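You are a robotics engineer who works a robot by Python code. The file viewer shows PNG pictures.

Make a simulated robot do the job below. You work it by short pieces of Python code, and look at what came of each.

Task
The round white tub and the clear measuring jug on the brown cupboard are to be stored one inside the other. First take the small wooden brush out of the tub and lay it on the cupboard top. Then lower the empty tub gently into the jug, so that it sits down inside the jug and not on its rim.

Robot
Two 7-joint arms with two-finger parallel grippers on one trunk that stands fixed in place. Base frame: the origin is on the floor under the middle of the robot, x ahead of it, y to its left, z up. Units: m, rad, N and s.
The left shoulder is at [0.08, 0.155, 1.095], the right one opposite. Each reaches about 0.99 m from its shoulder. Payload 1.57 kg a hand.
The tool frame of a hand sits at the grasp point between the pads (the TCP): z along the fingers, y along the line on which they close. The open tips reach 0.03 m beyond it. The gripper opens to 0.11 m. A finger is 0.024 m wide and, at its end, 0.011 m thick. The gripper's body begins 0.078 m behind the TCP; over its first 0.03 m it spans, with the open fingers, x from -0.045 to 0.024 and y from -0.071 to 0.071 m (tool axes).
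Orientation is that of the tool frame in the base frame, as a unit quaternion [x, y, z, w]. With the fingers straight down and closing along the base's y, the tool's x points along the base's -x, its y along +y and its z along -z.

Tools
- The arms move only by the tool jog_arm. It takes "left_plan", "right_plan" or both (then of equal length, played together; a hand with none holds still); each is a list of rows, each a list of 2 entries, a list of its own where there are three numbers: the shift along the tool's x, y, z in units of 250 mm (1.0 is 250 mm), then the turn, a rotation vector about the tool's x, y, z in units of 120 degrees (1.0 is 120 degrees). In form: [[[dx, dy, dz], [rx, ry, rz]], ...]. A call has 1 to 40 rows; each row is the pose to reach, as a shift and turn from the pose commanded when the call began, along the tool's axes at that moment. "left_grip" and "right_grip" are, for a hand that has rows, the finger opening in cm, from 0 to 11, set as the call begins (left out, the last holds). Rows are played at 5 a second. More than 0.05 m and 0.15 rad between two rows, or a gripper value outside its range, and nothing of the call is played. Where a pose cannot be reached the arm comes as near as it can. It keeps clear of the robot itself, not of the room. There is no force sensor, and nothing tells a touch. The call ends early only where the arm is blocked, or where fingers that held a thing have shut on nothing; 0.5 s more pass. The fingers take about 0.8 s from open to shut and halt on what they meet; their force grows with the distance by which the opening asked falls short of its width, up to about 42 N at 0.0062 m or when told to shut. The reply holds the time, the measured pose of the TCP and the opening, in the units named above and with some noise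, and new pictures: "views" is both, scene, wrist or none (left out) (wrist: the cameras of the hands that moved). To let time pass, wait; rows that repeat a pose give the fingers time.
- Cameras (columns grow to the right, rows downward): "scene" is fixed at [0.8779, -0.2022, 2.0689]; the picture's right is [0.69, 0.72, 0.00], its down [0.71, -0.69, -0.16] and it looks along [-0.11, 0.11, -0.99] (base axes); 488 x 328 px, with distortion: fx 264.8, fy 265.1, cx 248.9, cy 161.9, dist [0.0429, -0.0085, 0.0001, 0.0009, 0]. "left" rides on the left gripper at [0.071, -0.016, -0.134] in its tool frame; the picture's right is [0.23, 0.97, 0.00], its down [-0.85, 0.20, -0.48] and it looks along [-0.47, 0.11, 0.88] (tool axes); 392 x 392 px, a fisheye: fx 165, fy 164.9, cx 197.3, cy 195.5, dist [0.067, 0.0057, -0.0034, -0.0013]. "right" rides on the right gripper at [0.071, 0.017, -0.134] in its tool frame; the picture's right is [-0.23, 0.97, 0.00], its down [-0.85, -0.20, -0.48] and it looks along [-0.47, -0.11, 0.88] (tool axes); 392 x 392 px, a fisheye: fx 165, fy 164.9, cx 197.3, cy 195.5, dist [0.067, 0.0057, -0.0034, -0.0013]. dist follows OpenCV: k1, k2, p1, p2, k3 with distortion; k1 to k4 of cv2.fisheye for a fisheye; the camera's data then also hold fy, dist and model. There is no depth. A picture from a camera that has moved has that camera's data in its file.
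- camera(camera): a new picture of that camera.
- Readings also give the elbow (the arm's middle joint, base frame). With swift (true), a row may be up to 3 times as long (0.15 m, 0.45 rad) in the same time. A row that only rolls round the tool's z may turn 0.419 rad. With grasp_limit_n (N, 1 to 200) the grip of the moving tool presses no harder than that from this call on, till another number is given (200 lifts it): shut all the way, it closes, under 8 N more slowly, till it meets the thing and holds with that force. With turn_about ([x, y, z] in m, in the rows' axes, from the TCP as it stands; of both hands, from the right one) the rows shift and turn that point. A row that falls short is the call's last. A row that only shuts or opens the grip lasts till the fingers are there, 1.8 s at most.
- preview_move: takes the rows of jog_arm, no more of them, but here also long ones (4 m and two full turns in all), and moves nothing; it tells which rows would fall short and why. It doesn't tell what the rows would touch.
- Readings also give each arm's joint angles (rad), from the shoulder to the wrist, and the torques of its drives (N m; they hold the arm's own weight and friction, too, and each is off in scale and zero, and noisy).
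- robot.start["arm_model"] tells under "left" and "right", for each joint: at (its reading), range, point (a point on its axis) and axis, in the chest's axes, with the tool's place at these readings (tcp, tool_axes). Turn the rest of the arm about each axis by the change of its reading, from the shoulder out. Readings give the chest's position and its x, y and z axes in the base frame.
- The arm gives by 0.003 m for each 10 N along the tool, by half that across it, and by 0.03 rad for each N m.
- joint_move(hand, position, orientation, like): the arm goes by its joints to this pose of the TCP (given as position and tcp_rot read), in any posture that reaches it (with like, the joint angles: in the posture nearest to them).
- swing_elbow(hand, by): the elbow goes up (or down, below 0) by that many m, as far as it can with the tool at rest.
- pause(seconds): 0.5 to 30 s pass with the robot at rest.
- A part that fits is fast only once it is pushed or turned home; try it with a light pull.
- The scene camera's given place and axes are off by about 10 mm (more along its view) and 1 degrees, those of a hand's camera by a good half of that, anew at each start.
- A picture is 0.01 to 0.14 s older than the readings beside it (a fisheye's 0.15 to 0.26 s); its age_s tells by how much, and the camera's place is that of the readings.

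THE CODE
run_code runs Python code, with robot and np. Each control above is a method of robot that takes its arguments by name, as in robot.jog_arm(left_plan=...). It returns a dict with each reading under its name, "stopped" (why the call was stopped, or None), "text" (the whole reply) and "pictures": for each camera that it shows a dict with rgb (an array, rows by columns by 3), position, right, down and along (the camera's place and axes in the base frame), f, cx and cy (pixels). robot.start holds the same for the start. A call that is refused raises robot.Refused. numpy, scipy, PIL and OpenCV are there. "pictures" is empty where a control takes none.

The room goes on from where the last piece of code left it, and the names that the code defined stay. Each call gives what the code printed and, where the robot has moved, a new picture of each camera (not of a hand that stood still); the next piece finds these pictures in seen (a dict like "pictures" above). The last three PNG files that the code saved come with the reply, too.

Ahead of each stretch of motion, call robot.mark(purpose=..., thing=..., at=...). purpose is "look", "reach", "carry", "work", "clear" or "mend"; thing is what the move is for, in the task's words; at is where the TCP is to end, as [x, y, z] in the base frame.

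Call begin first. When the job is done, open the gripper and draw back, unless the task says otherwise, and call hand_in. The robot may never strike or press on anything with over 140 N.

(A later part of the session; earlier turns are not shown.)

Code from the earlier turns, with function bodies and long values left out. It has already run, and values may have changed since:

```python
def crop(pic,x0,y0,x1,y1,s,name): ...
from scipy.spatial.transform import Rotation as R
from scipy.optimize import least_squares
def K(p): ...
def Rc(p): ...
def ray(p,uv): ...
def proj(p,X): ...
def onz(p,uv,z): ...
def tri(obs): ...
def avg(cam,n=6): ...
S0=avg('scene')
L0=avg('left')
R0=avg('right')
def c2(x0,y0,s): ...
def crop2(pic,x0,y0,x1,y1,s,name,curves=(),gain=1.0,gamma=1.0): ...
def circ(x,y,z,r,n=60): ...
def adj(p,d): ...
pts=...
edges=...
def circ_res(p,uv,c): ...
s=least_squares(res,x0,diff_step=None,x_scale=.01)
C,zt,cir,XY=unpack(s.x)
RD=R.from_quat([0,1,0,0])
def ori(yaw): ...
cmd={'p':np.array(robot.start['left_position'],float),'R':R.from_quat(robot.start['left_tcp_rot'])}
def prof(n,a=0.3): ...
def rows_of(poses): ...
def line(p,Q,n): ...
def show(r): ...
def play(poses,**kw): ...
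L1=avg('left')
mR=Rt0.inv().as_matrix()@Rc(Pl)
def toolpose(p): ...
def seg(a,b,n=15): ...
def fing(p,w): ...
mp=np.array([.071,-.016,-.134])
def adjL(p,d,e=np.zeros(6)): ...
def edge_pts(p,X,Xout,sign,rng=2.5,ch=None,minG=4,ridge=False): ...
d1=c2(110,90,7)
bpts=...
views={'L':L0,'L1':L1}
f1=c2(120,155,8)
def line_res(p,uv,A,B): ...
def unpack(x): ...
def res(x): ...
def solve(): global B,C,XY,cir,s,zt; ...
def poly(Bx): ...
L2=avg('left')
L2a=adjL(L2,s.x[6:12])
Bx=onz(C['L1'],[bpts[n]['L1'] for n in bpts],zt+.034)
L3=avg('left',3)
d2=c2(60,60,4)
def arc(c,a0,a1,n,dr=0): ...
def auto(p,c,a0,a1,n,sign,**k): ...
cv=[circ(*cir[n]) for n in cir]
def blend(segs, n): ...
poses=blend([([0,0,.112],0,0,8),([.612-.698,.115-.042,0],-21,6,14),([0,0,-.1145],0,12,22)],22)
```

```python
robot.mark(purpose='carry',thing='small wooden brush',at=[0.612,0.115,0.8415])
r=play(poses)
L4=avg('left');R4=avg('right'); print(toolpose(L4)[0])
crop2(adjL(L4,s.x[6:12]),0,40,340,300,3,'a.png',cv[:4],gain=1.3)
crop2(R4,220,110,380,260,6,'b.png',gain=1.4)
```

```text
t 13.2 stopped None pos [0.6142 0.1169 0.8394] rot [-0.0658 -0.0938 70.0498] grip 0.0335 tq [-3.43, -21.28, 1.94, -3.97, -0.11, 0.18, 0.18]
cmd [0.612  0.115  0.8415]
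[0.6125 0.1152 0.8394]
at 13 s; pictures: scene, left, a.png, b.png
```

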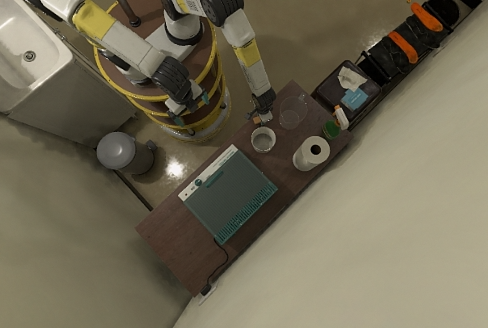

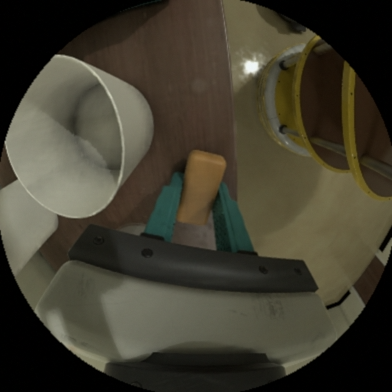

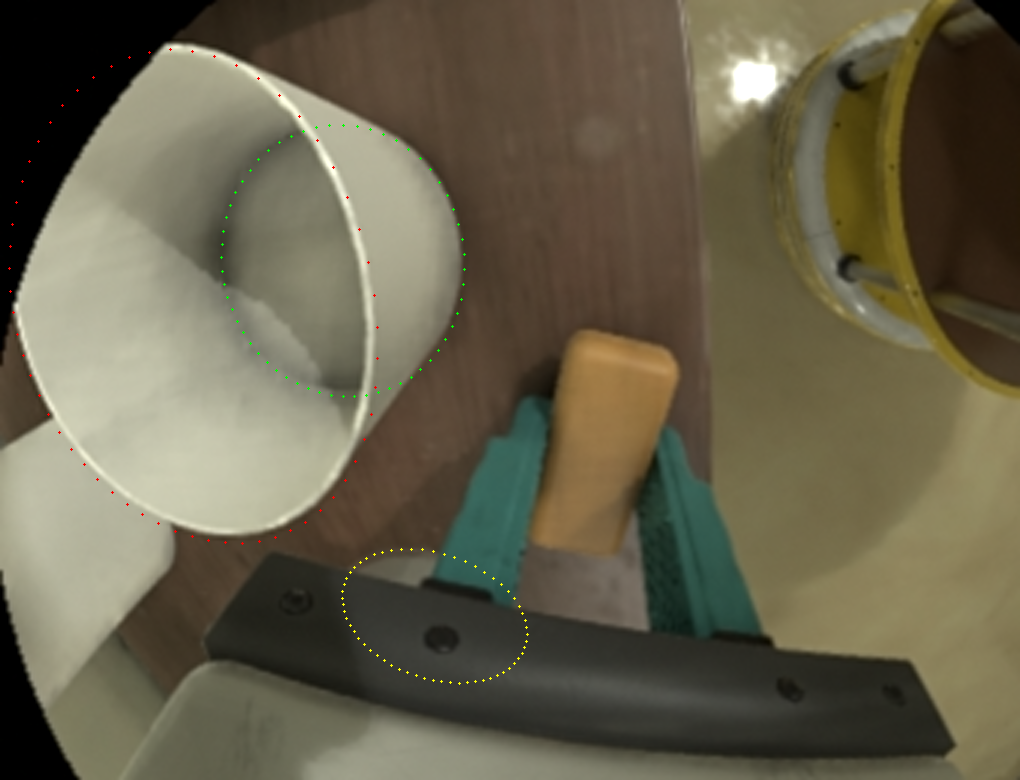

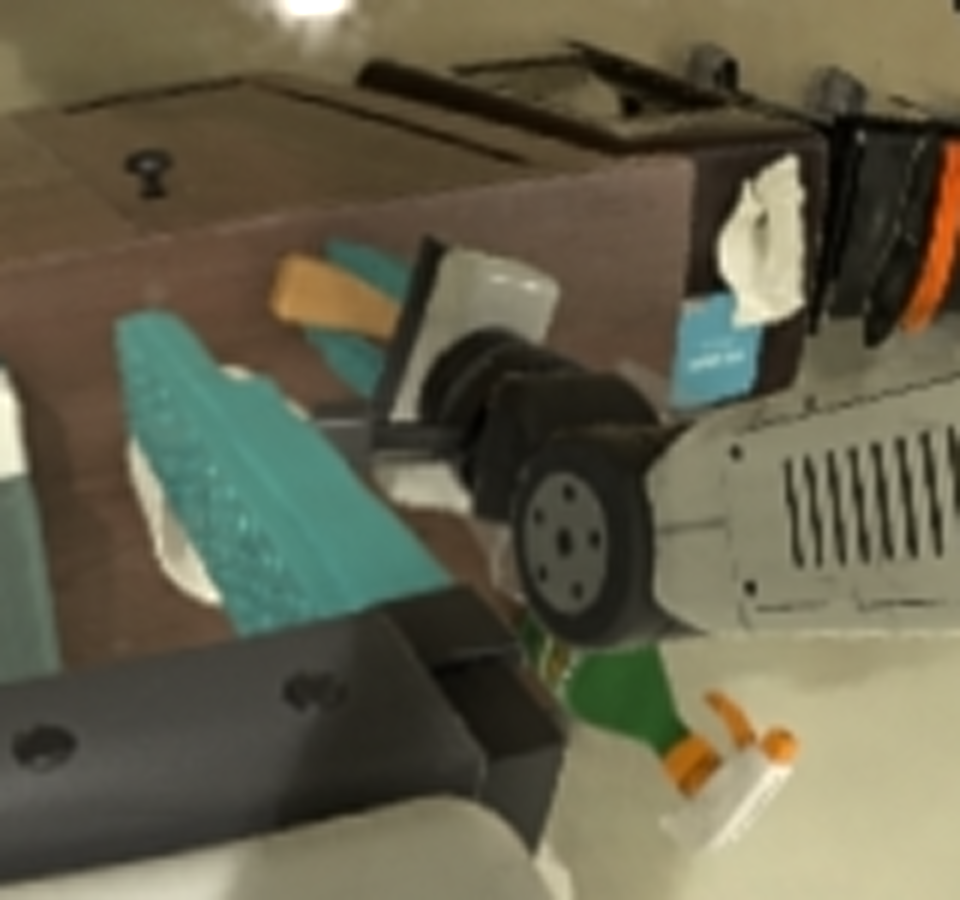

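```python
views['L4']=L4
L4a=adjL(L4,s.x[6:12]); d4=c2(0,40,3)
pts['light']['L4']=d4(598,137)
e1=auto(L4a,cir['tubtop'],35,235,16,-1,rng=4,minG=8); e2=auto(L4a,cir['tubbot'],125,215,7,-1)
print(len(e1),len(e2))
edges['tubtop']+=[('L4',u) for u in e1]; edges['tubbot']+=[('L4',u) for u in e2]
# replace hand-picked L1 points by found edges, drop blurred far ones
edges['tubtop']=[e for e in edges['tubtop'] if e[0] not in('L1',)]+[('L1',u) for u in auto(C['L1'],cir['tubtop'],160,240,5,-1)+auto(C['L1'],cir['tubtop'],320,385,4,-1)+auto(C['L1'],cir['tubtop'],65,125,4,-1)]
solve()
cv=[circ(*cir[n]) for n in cir]
for n in edges:
    for v in C:
        q=[circ_res(C[c],uv,cir[n]) for c,uv in edges[n] if c==v]
        if q: print(n,v,np.round(q,1))
crop2(C['L4'],0,40,200,230,5,'a.png',cv,gain=1.2)
crop2(L4,140,140,270,265,8,'b.png',gain=1.8)
```

```text
16 7
65.20202061085241 276
[[-0.004  -0.004  -0.0113 -0.0053  0.0042 -0.0022]
 [ 0.0032 -0.001   0.0025  0.0045 -0.0063 -0.0066]
 [-0.0008  0.0051  0.0054 -0.0081 -0.0056  0.0156]]
zt tx ty th tr tb jx jy jh jr jb fz fr ti bh
[0.7993 0.7002 0.0402 0.0871 0.0565 0.0504 0.7085 0.2154 0.1454 0.059  0.0497 0.0025 0.0487 0.0545 0.0261]
[0.0047 0.0007 0.0008 0.0008 0.0003 0.0003 0.001  0.001  0.0013 0.0005 0.0005 0.0017 0.0004 0.0003 0.0148]
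[[-0.0001  0.0002  0.     -0.0006  0.0001  0.0001]
 [ 0.0015 -0.0012 -0.0004  0.0002  0.0001  0.0003]
 [-0.0003 -0.0001 -0.0004 -0.      0.0005 -0.0002]
 [-0.0002  0.001   0.0011  0.0002 -0.0003  0.    ]]
[[ 0.5676  0.3774]
 [ 0.6492  0.157 ]
 [ 0.5997  0.0155]
 [ 0.9793  0.382 ]
 [ 0.5777 -0.6646]
 [ 0.9871 -0.665 ]
 [ 0.8368  0.0662]
 [ 0.835  -0.0275]]
[[0.6828 0.0045 0.8254]
 [0.6808 0.0822 0.8254]
 [0.7151 0.0842 0.8254]
 [0.7167 0.0052 0.8254]] [0.6989 0.044  0.8254]
tubtop S [0.  0.3 0.4 0.5 0.2 0.2 0.3 0.4 0.8 0.5]
tubtop R [ 0.2  0.2 -0.2  0.5]
tubtop L [ 0.1  0.2  0.2  0.  -0.4  1.1]
tubtop L1 [-2.1  0.3  0.5  0.4  0.4  0.1  0.   0.1  0.1 -0.   0.1 -0.1  0.1]
tubtop L2 [ 0.5  0.2 -0.2 -0.2 -0.  -0.1 -0.1 -0.4 -0.3 -0.   0.   0.   0.1 -0.4 -0.1]
tubtop L4 [-0.1 -0.1 -0.4  0.1 -0.   0.   0.   0.1  0.1 -0.2  0.1  0.1 -0.1 -0.3  1.3 -0.2]
tubbot S [-0.1 -0.2 -0.1]
tubbot R [-0.1 -0. ]
tubbot L [ 0.1  0.1  0.  -0.4]
tubbot L1 [0.2 0.  0.3]
tubbot L2 [ 1.2  0.1 -0.1 -0.  -0.3  0.1]
tubbot L4 [-0.  -0.1 -0.2  0.  -0.1 -0.1  0.1]
jugtop S [ 0.   0.   0.1  0.  -0.2 -0.  -0.1  0.5  0.5]
jugtop R [-0.4 -0.4 -0.3 -1.4  0. ]
jugtop L [ 0.2  0.3 -0.1 -0.1  0.1  0.2 -0.2  0.4]
jugbot S [ 0.2  0.1  0.1 -0.2 -0.   0.2  0.1  0.1  0.1]
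jugbot R [ 0.1 -0.  -0.5  0.1]
jugbot L [-0.  -0.5  0.1  0.   0.2 -0.2]
tubfloor S [-0.4 -0.  -0.1 -0.2 -0.1 -0.1 -0.3]
tubfloor L1 [-0.3  0.   0.2  0.9 -0.2 -0.9 -0.3 -0.   0.3]
tubfloor L2 [-0.1  0.  -0.   0.2  0.4  0. ]
tubin L [-0.5 -0.5 -0.6]
tubin L1 [-0.3 -0.2 -0.3 -0.5 -0.8]
tubin L2 [ 0.7  0.5  0.2 -0.1]
at 13 s; pictures: a.png, b.png
```

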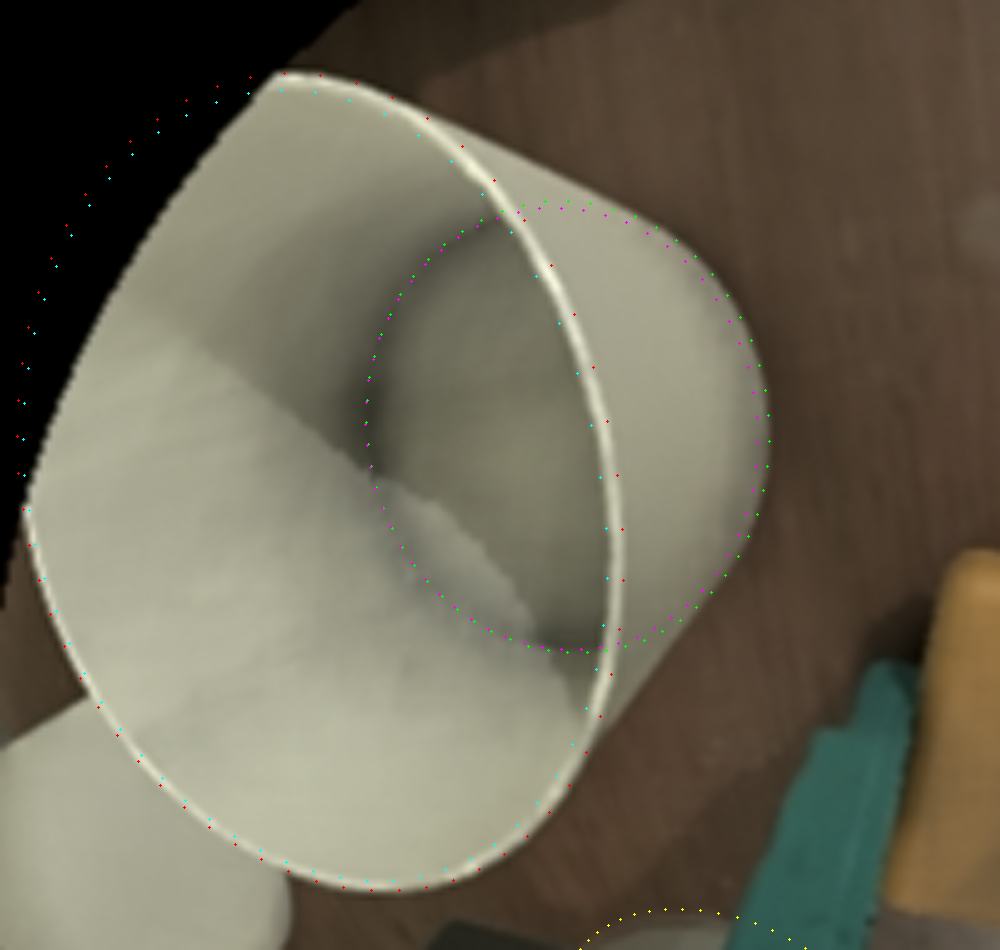

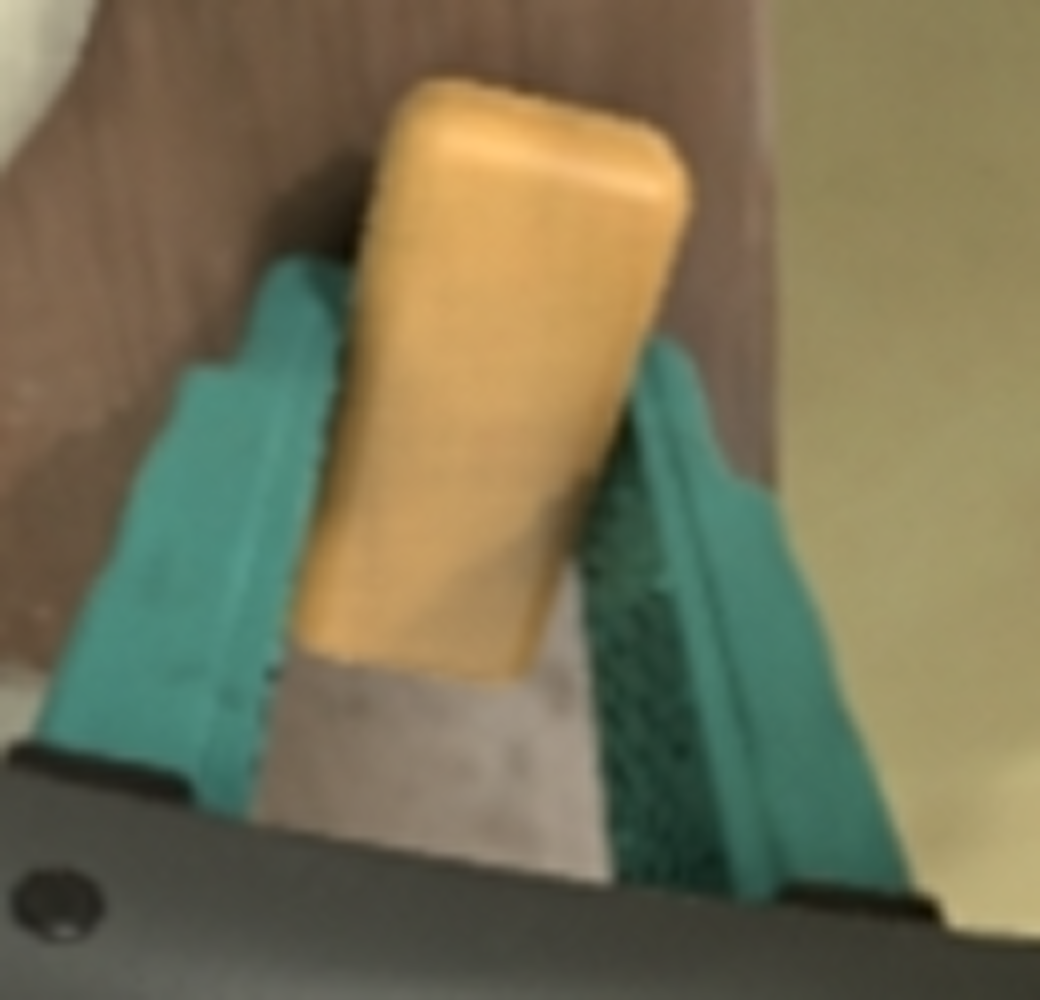

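```python
def on_toolx(p,uv,x):
    t,Rt=p['tool']; o=Rt.T@(p['position']-t); d=ray(p,uv)@Rt
    return o+d*((x-o[0])/d[:,0])[:,None]
g4=c2(140,140,8)
for x in(.012,.009):
    print('x',x)
    a=on_toolx(C['L4'],[g4(*u) for u in [(275,265),(240,362),(186,368),(170,430),(138,478),(110,560),(75,630),(36,740),(8,755)]],x); a[:,1]=-a[:,1]-.0335/2; print(a)
    a=on_toolx(C['L4'],[g4(*u) for u in [(685,350),(730,475),(772,492),(795,555),(845,690),(915,895),(942,915)]],x); a[:,1]=a[:,1]-.0335/2; print(a)
    a=on_toolx(C['L1'],[f1(*u) for u in [(375,135),(330,230),(275,232),(215,335),(180,415),(80,590)]],x); a[:,1]=-a[:,1]-.0497/2; print(a)
crop2(S0,250,0,305,60,16,'a.png',gain=1.8)
crop2(L0,60,155,160,245,10,'b.png',gain=1.4)
crop2(R0,225,150,325,240,10,'c.png',gain=1.4)
```

```text
x 0.012
[[ 0.012   0.0103  0.0211]
 [ 0.012   0.0101 -0.0072]
 [ 0.012   0.0152 -0.0111]
 [ 0.012   0.0142 -0.0242]
 [ 0.012   0.0151 -0.0335]
 [ 0.012   0.0146 -0.0463]
 [ 0.012   0.015  -0.0557]
 [ 0.012   0.0146 -0.0679]
 [ 0.012   0.016  -0.0698]]
[[ 0.012   0.0099  0.0237]
 [ 0.012   0.0102 -0.0087]
 [ 0.012   0.0148 -0.0105]
 [ 0.012   0.0147 -0.0229]
 [ 0.012   0.0148 -0.0442]
 [ 0.012   0.0146 -0.0681]
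 [ 0.012   0.0164 -0.0698]]
[[ 0.012   0.0096  0.0202]
 [ 0.012   0.0094 -0.0079]
 [ 0.012   0.0146 -0.011 ]
 [ 0.012   0.0148 -0.0327]
 [ 0.012   0.0141 -0.0456]
 [ 0.012   0.0147 -0.0676]]
x 0.009
[[ 0.009   0.0107  0.0285]
 [ 0.009   0.0106 -0.0012]
 [ 0.009   0.0159 -0.0053]
 [ 0.009   0.0148 -0.019 ]
 [ 0.009   0.0158 -0.0288]
 [ 0.009   0.0153 -0.0422]
 [ 0.009   0.0157 -0.0521]
 [ 0.009   0.0153 -0.0648]
 [ 0.009   0.0167 -0.0668]]
[[ 0.009   0.012   0.0312]
 [ 0.009   0.0123 -0.0028]
 [ 0.009   0.0171 -0.0047]
 [ 0.009   0.017  -0.0176]
 [ 0.009   0.0171 -0.04  ]
 [ 0.009   0.017  -0.0651]
 [ 0.009   0.0188 -0.0669]]
[[ 0.009   0.0105  0.0275]
 [ 0.009   0.0103 -0.0019]
 [ 0.009   0.0157 -0.0051]
 [ 0.009   0.0159 -0.028 ]
 [ 0.009   0.0152 -0.0415]
 [ 0.009   0.0158 -0.0645]]
at 13 s; pictures: a.png, b.png, c.png
```

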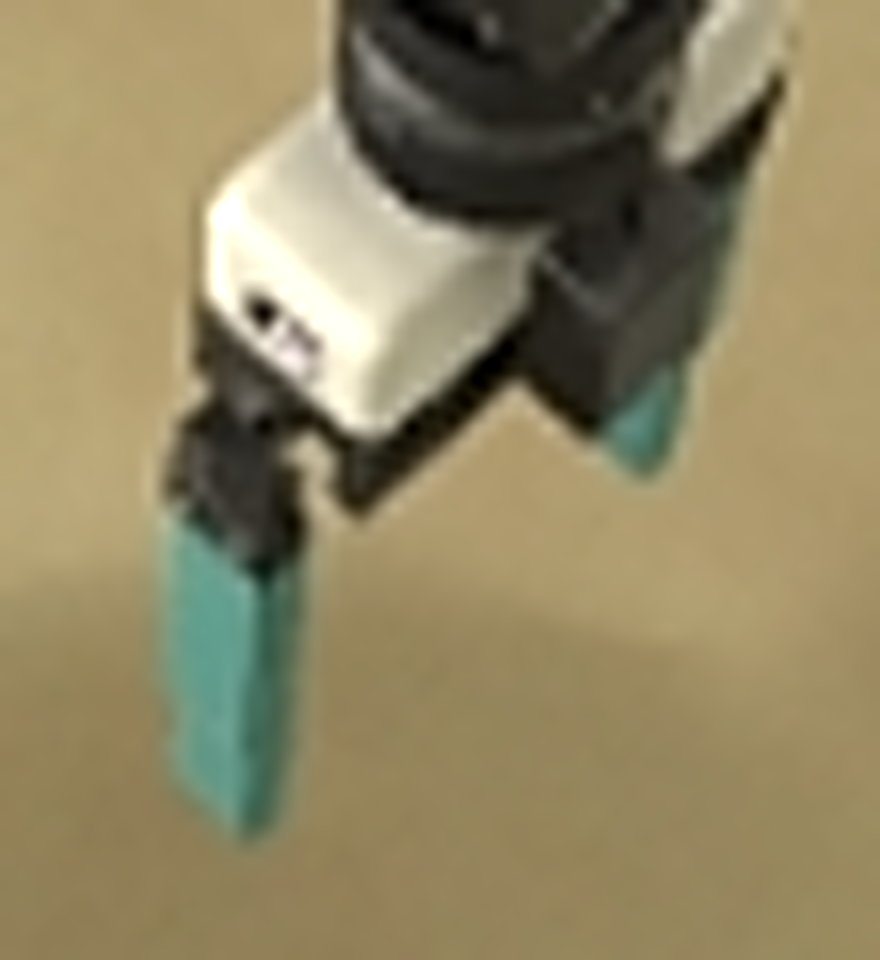

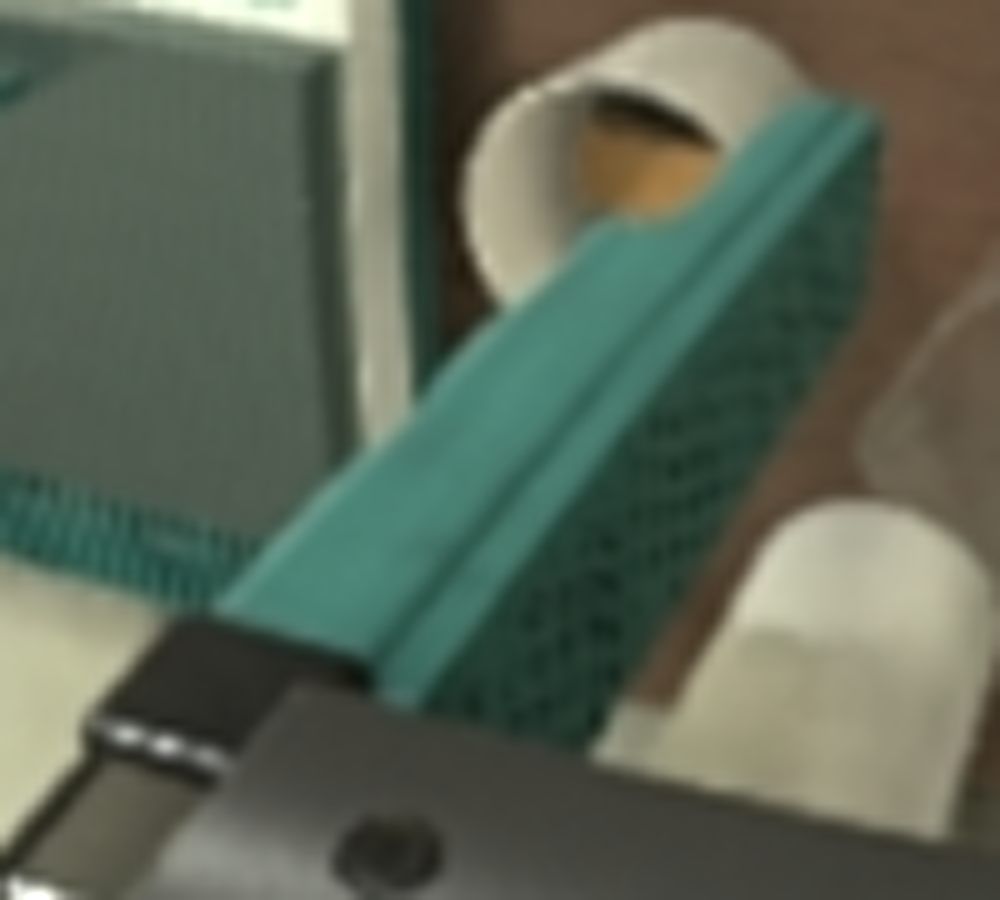

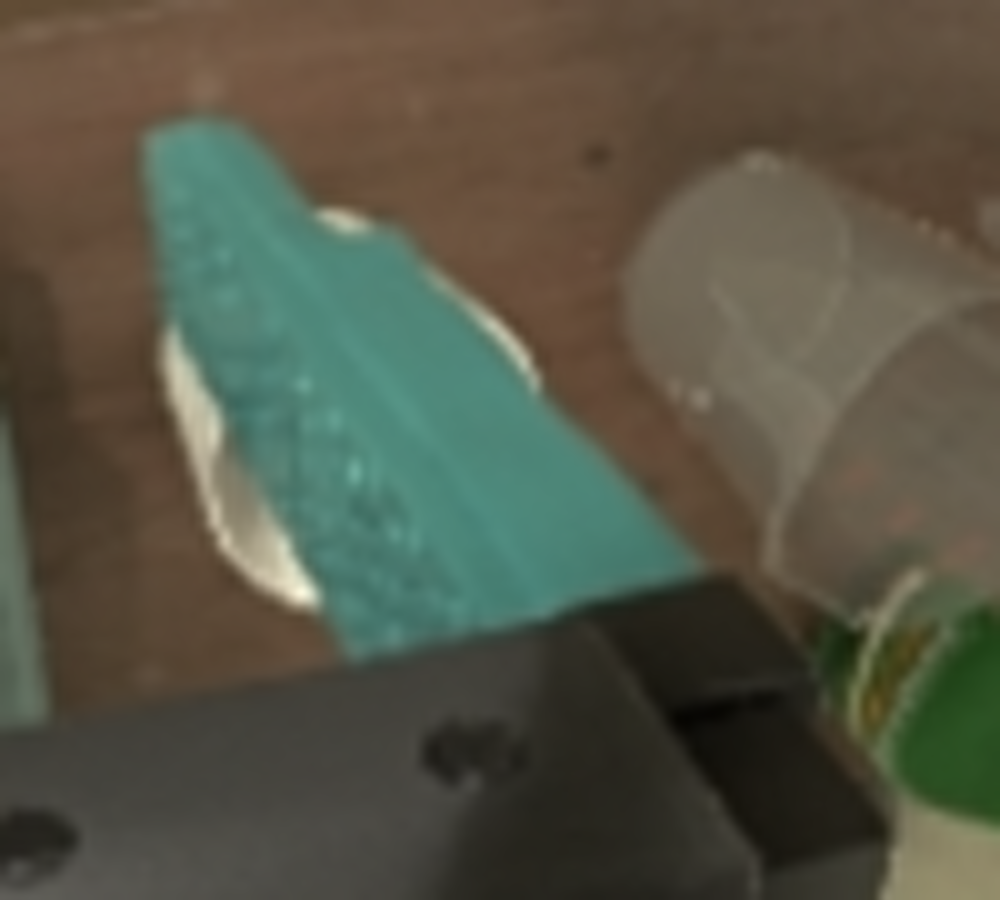

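```python
def rel(X,p,yaw,ref):
    t,Rt=ref['tool']; return ori(yaw).inv().apply(X-np.array(p))@Rt.T+t
J=np.r_[circ(*cir['jugtop']),circ(*cir['jugbot'])]
crop2(C['L1'],0,0,392,392,3,'a.png',[rel(J,[.7,.04,.94],y,C['L1']) for y in (0,20,-20)])
```

```text
at 13 s; pictures: a.png
```

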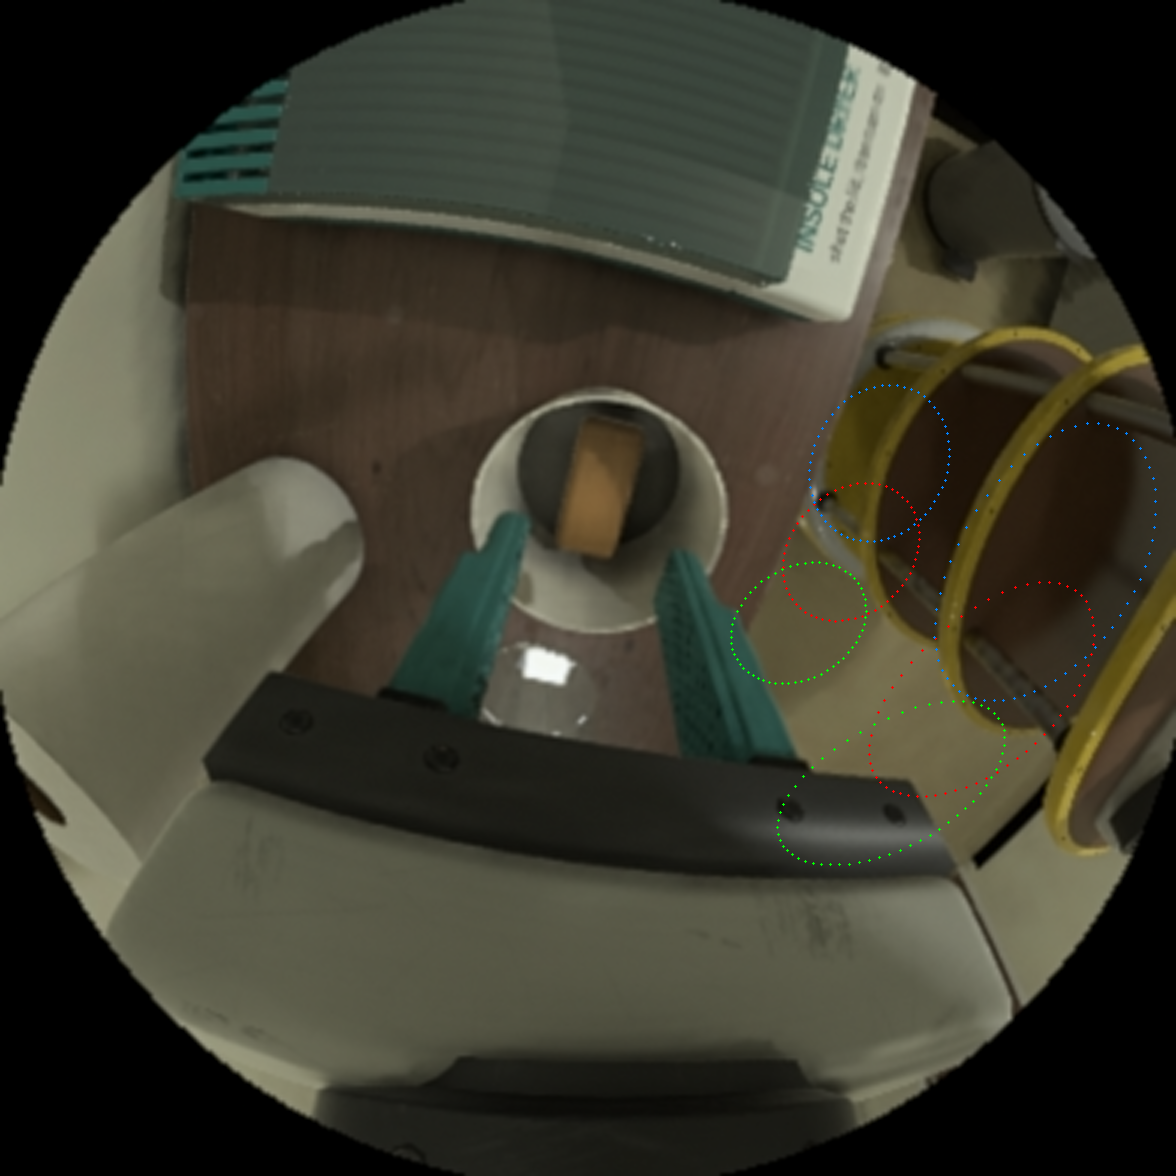

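```python
robot.mark(purpose='clear',thing='small wooden brush',at=[0.612,0.115,0.8415])
r=play([(cmd['p'],cmd['R'])],left_grip=5.2)
robot.mark(purpose='reach',thing='round white tub',at=[0.700,0.040,0.858])
poses=blend([([0,0,.94-cmd['p'][2]],0,0,8),([0,0,0],-70,3,16),([.700-.612,.040-.115,0],0,6,16)],16)
r=play(poses)
L5=avg('left',10);S5=avg('scene'); print(toolpose(L5)[0])
L5a=adjL(L5,s.x[6:12])
crop2(L5a,100,60,392,290,4,'a.png',cv[:4],gain=1.3)
crop2(L5,245,145,380,280,8,'b.png',gain=1.7)
```

```text
t 14.0 stopped None pos [0.6144 0.1166 0.8397] rot [-0.0938  0.0658 70.0497] grip 0.0524 tq [-3.18, -22.5, 1.57, -4.01, -0.16, 0.14, 0.21]
cmd [0.612  0.115  0.8415]
t 17.5 stopped None pos [0.7022 0.0423 0.938 ] rot [-0.1148  0.2291 -0.1148] grip 0.0524 tq [-3.98, -25.45, 3.95, -5.67, -0.24, 0.06, 0.25]
cmd [0.7  0.04 0.94]
[0.7017 0.0407 0.9389]
at 18 s; pictures: scene, left, a.png, b.png
```

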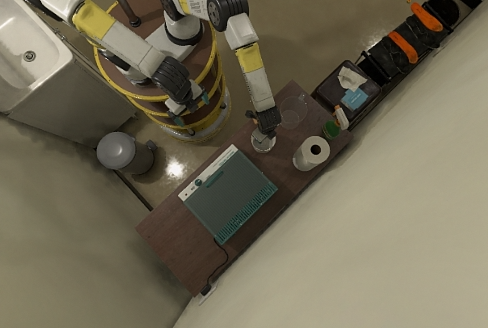

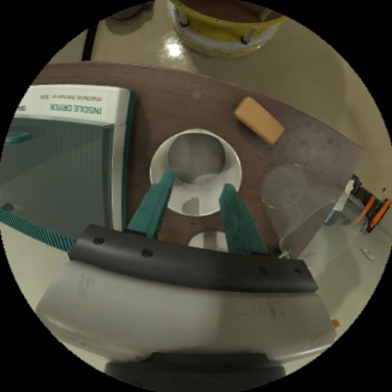

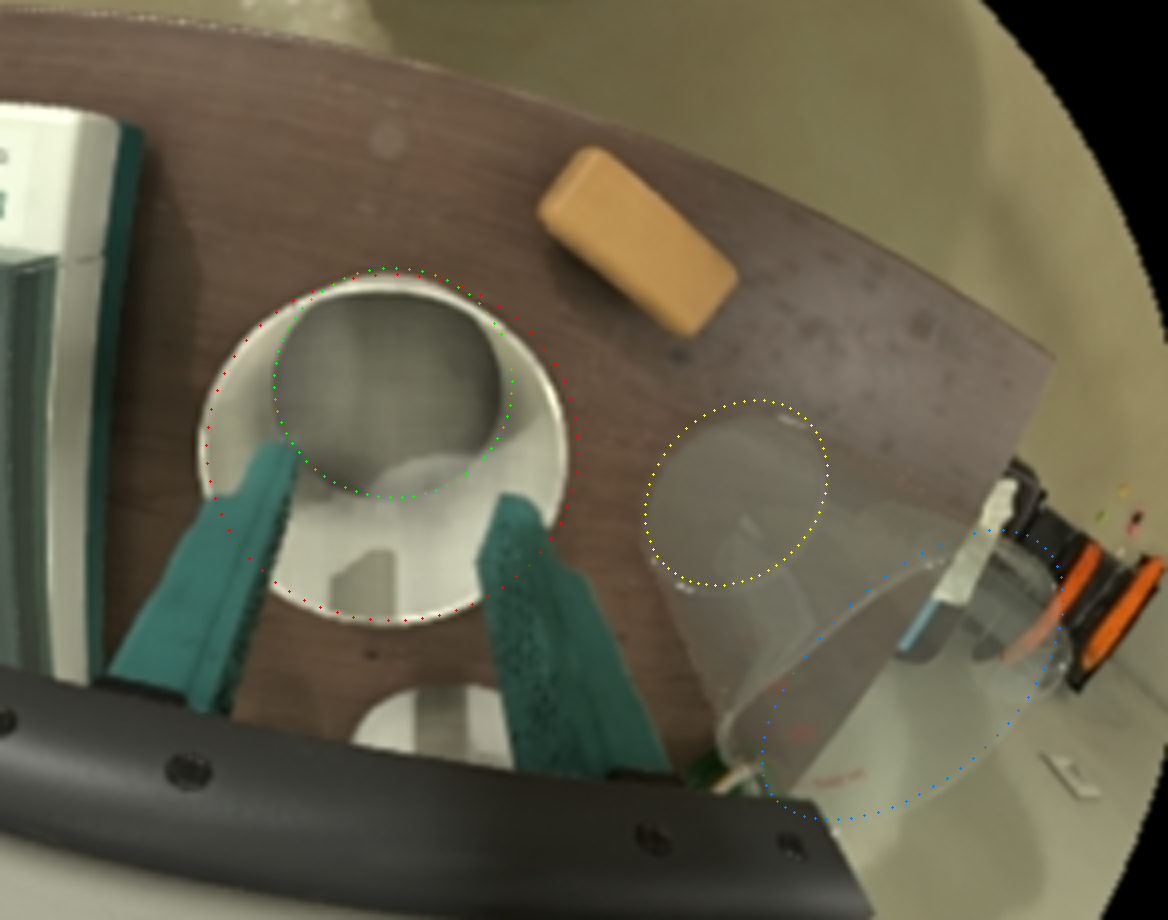

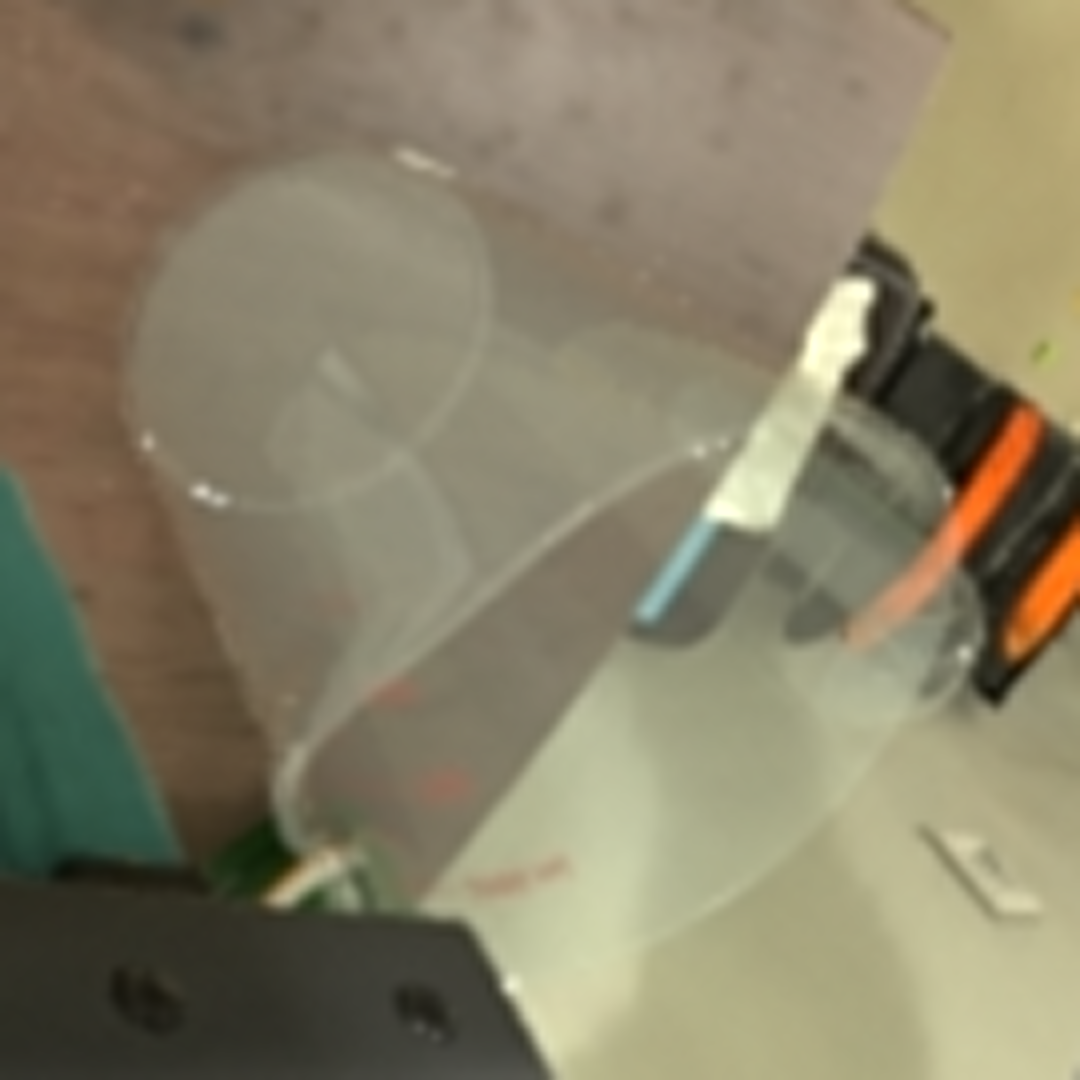

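```python
views['L5']=L5
d5=c2(100,60,4);g5=c2(245,145,8)
pts['light']['L5']=d5(388,140);pts['dark']['L5']=g5(197,32);pts['corner']['L5']=g5(953,38);pts['dark2']['L5']=d5(371,654)
edges['tubtop']+=[('L5',u) for u in auto(L5a,cir['tubtop'],-35,30,5,-1,rng=3.5)+auto(L5a,cir['tubtop'],75,150,5,-1,rng=3.5)+auto(L5a,cir['tubtop'],225,295,5,-1,rng=3.5)]]
edges['jugbot']+=[('L5',g5(*u)) for u in [(125,380),(140,285),(200,205),(280,160),(350,148),(478,220),(493,300),(460,395),(400,460),(300,508)]]
edges['jugtop']+=[('L5',g5(*u)) for u in [(700,451),(640,476),(590,508),(840,800),(780,865),(715,913),(640,952),(512,985),(890,735)]]
solve()
cv=[circ(*cir[n]) for n in cir]
for n in edges:
    for v in ['L5']:
        q=[circ_res(C[c],uv,cir[n]) for c,uv in edges[n] if c==v]
        if q: print(n,v,np.round(q,1))
crop2(C['L5'],140,110,380,280,5,'b.png',cv[:4],gain=1.6)
```

```text
Traceback (most recent call last):
  File "code18", line 4
    edges['tubtop']+=[('L5',u) for u in auto(L5a,cir['tubtop'],-35,30,5,-1,rng=3.5)+auto(L5a,cir['tubtop'],75,150,5,-1,rng=3.5)+auto(L5a,cir['tubtop'],225,295,5,-1,rng=3.5)]]
                                                                                                                                                                             ^
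SyntaxError: unmatched ']'
at 18 s; pictures: none, as the robot has not moved
```

```python
views['L5']=L5
d5=c2(100,60,4);g5=c2(245,145,8)
pts['light']['L5']=d5(388,140);pts['dark']['L5']=g5(197,32);pts['corner']['L5']=g5(953,38);pts['dark2']['L5']=d5(371,654)
e=auto(L5a,cir['tubtop'],-35,30,5,-1,rng=3.5)+auto(L5a,cir['tubtop'],75,150,5,-1,rng=3.5)+auto(L5a,cir['tubtop'],225,295,5,-1,rng=3.5)
edges['tubtop']+=[('L5',u) for u in e]
edges['jugbot']+=[('L5',g5(*u)) for u in [(125,380),(140,285),(200,205),(280,160),(350,148),(478,220),(493,300),(460,395),(400,460),(300,508)]]
edges['jugtop']+=[('L5',g5(*u)) for u in [(700,451),(640,476),(590,508),(840,800),(780,865),(715,913),(640,952),(512,985),(890,735)]]
solve()
cv=[circ(*cir[n]) for n in cir]
for n in edges:
    for v in ['L5']:
        q=[circ_res(C[c],uv,cir[n]) for c,uv in edges[n] if c==v]
        if q: print(n,v,np.round(q,1))
crop2(C['L5'],140,110,380,280,5,'b.png',cv[:4],gain=1.6)
```

```text
90.75479611433923 322
[[-0.0029 -0.0061 -0.0106 -0.0042  0.0045 -0.001 ]
 [ 0.0041 -0.001   0.0032  0.0066 -0.0071 -0.0094]
 [-0.0012  0.0033  0.0059 -0.0072 -0.008   0.0169]]
zt tx ty th tr tb jx jy jh jr jb fz fr ti bh
[0.8006 0.7001 0.0388 0.0858 0.0561 0.0501 0.7087 0.2152 0.1449 0.0592 0.0495 0.0018 0.0484 0.0541 0.0304]
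[0.0052 0.0008 0.0008 0.0008 0.0003 0.0003 0.0009 0.0009 0.0008 0.0004 0.0003 0.0018 0.0004 0.0003 0.0127]
[[ 0.0002  0.0001  0.001  -0.0004 -0.0003 -0.0007]
 [ 0.001  -0.0014 -0.0008  0.0003  0.0006 -0.0001]
 [-0.0006 -0.0003 -0.0001 -0.      0.0014 -0.0005]
 [ 0.0005  0.0001  0.0011  0.0003 -0.0001  0.0001]
 [-0.0017  0.0015 -0.0002 -0.0026  0.0004  0.0097]]
[[ 0.569   0.3767]
 [ 0.6495  0.1548]
 [ 0.6008  0.0141]
 [ 0.9789  0.3817]
 [ 0.5791 -0.665 ]
 [ 0.9885 -0.6648]
 [ 0.8354  0.0646]
 [ 0.834  -0.0281]]
[[0.6836 0.0025 0.8311]
 [0.6816 0.0783 0.8311]
 [0.7149 0.0802 0.8311]
 [0.7167 0.0032 0.8311]] [0.6992 0.041  0.8311]
tubtop L5 [-0.1 -0.1 -0.2 -0.2 -0.  -0.1 -0.1 -0.1  0.   0.   0.1 -0.1  0.6]
jugtop L5 [-0.5  0.3  0.4 -0.2  0.4  0.5  0.3 -0.1 -0.2]
jugbot L5 [-0.2  0.2 -0.  -0.6 -0.7  0.4  0.5  0.2 -0.1  0.1]
at 18 s; pictures: b.png
```

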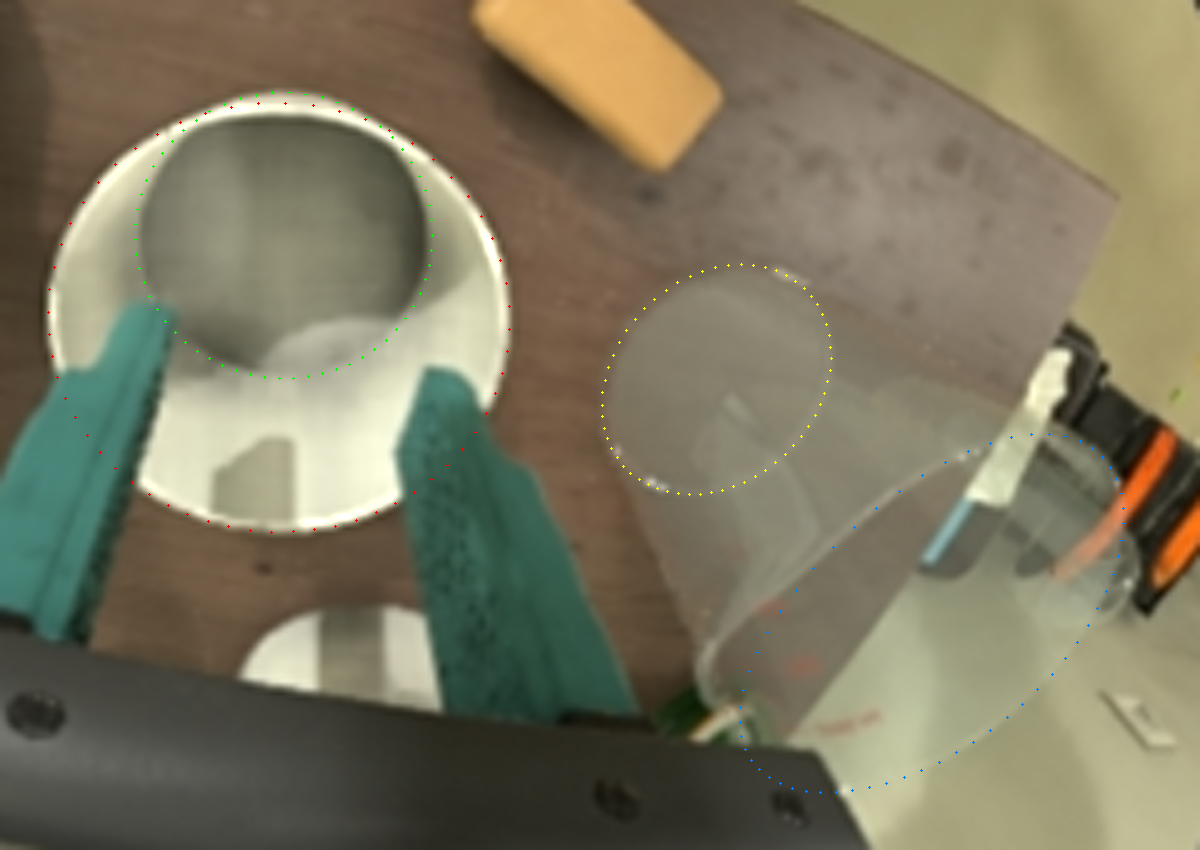

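```python
cmd['p']=C['L5']['tool'][0].copy()
robot.mark(purpose='reach',thing='round white tub',at=[0.700,0.039,0.857])
r=play(line([.700,.039,.857],ori(0),6),left_grip=6.3)
L6=avg('left',8); print(toolpose(L6)[0])
dL=s.x[6:12].copy(); TUB=dict(h=s.x[21],rt=s.x[22],rb=s.x[23])
L6a=adjL(L6,dL,np.array([-.0017,.0015,0,-.002,0,.009]))
crop2(L6a,90,70,392,300,4,'a.png',cv[:4],gain=1.3)
```

```text
t 19.1 stopped None pos [0.7019 0.0382 0.8574] rot [-0.1149  0.3437 -0.1149] grip 0.063 tq [-3.51, -26.1, 3.75, -4.71, -0.23, 0.06, 0.21]
cmd [0.7   0.039 0.857]
[0.7016 0.036  0.8563]
at 19 s; pictures: scene, left, a.png
```

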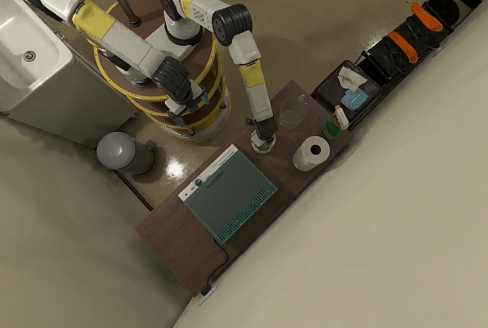

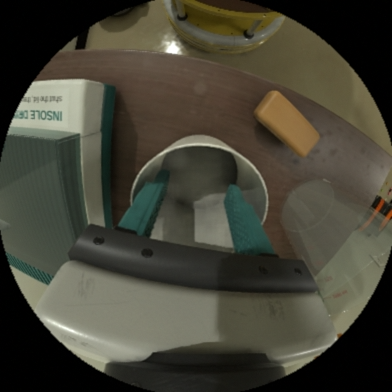

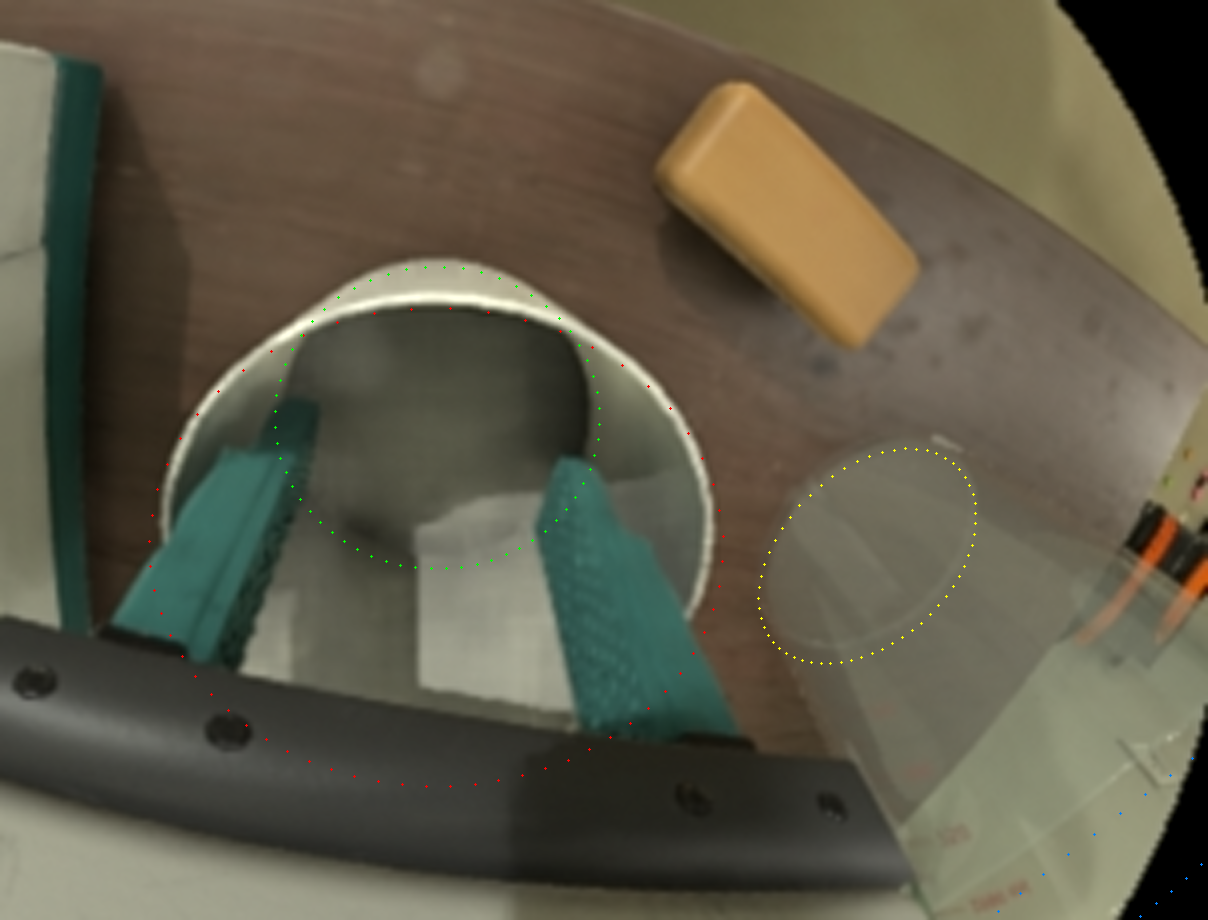

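```python
def toolcam(p):
    # camera in a base-aligned frame with its origin at the TCP (hand at yaw 0)
    q=dict(p); Rt=RD.as_matrix(); M=Rt@R.from_rotvec(dL[3:]).as_matrix()@mR
    q['position']=Rt@(mp+dL[:3]); q['right'],q['down'],q['along']=M[:,0],M[:,1],M[:,2]; return q
def fit_tub(p,x0=(0,0,.027),bot=True,name='t.png'):
    q=toolcam(p); x=np.array(x0,float)
    for rng in (5,2.5):
        ct=(*x,TUB['rt']); cb_=(x[0],x[1],x[2]-TUB['h'],TUB['rb'])
        et=auto(q,ct,75,150,12,-1,rng=rng,minG=10)+auto(q,ct,210,265,10,-1,rng=rng,minG=10); eb=auto(q,cb_,150,225,9,-1,rng=rng,minG=8) if bot else []
        f=lambda x:[circ_res(q,u,(*x,TUB['rt'])) for u in et]+[circ_res(q,u,(x[0],x[1],x[2]-TUB['h'],TUB['rb'])) for u in eb]
        o=least_squares(f,x,x_scale=.01,loss='soft_l1',f_scale=.3,diff_step=None); x=o.x
    print('tub rim centre from TCP',x,np.round(o.fun,1))
    return x
x6=fit_tub(L6)
views['L6']=L6
q=toolcam(L6)
edges['tubtop']+=[('L6',u) for u in auto(q,(*x6,TUB['rt']),75,150,5,-1)+auto(q,(*x6,TUB['rt']),210,265,5,-1)]
edges['tubbot']+=[('L6',u) for u in auto(q,(x6[0],x6[1],x6[2]-TUB['h'],TUB['rb']),150,225,4,-1)]
d6=c2(90,70,4)
pts['light']['L6']=d6(441,72);pts['dark']['L6']=d6(822,365)
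solve()
dL=s.x[6:12].copy(); TUB=dict(h=s.x[21],rt=s.x[22],rb=s.x[23])
x6=fit_tub(L6); print(C['L6']['tool'])
cv=[circ(*cir[n]) for n in cir]
crop2(C['L6'],90,70,392,300,4,'a.png',cv[:4],gain=1.3)
```

```text
tub rim centre from TCP [-0.0012  0.001   0.0237] [-0.  -0.   0.1 -0.   0.1 -0.1  0.1  0.2  0.2  0.   1.4  0.1  0.   0.1 -0.   0.1 -0.  -0.1 -0.   0.5 -0.2 -0.3 -0.5 -0.2 -0.3 -0.3 -0.2  0. ]
106.50980549185738 345
[[-0.0034 -0.0063 -0.0107 -0.005   0.0045 -0.002 ]
 [ 0.0048 -0.0006  0.0038  0.0077 -0.0089 -0.0076]
 [-0.0008  0.0032  0.0057 -0.0081 -0.0068  0.0165]]
zt tx ty th tr tb jx jy jh jr jb fz fr ti bh
[0.7999 0.6999 0.038  0.0856 0.0562 0.0501 0.7087 0.2145 0.1448 0.0592 0.0496 0.0018 0.0483 0.0542 0.0286]
[0.0054 0.0006 0.0006 0.0007 0.0003 0.0003 0.0009 0.0008 0.0007 0.0004 0.0003 0.0018 0.0004 0.0003 0.0128]
[[ 0.0001  0.0001  0.0003 -0.0006 -0.0004 -0.0008]
 [ 0.0008 -0.002  -0.001   0.0003  0.0008 -0.0001]
 [-0.0006 -0.0006 -0.0005 -0.0001  0.002  -0.0006]
 [ 0.0007 -0.      0.0005  0.0003  0.     -0.0001]
 [-0.0016  0.0006 -0.0004 -0.0017  0.0006  0.0104]
 [ 0.      0.0007  0.0059 -0.0007 -0.0002  0.0002]]
[[ 0.5691  0.3758]
 [ 0.649   0.1546]
 [ 0.6006  0.0138]
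 [ 0.9791  0.3804]
 [ 0.5778 -0.6662]
 [ 0.9878 -0.6665]
 [ 0.8353  0.0636]
 [ 0.8336 -0.0291]]
[[0.6827 0.0037 0.8284]
 [0.6812 0.0783 0.8284]
 [0.7148 0.0802 0.8284]
 [0.7162 0.0038 0.8284]] [0.6987 0.0415 0.8284]
tub rim centre from TCP [-0.0017  0.0011  0.0231] [ 0.  -0.1  0.  -0.1  0.1 -0.2  0.1  0.2  0.2  0.1  1.3  0.2 -0.   0.1 -0.   0.1 -0.  -0.1 -0.   0.4 -0.3 -0.4 -0.5 -0.1 -0.3 -0.3 -0.2 -0. ]
(array([0.7017, 0.0367, 0.8622]), array([[-1.    ,  0.0028, -0.0029],
       [ 0.0028,  1.    , -0.0002],
       [ 0.0029, -0.0003, -1.    ]]))
at 19 s; pictures: a.png
```

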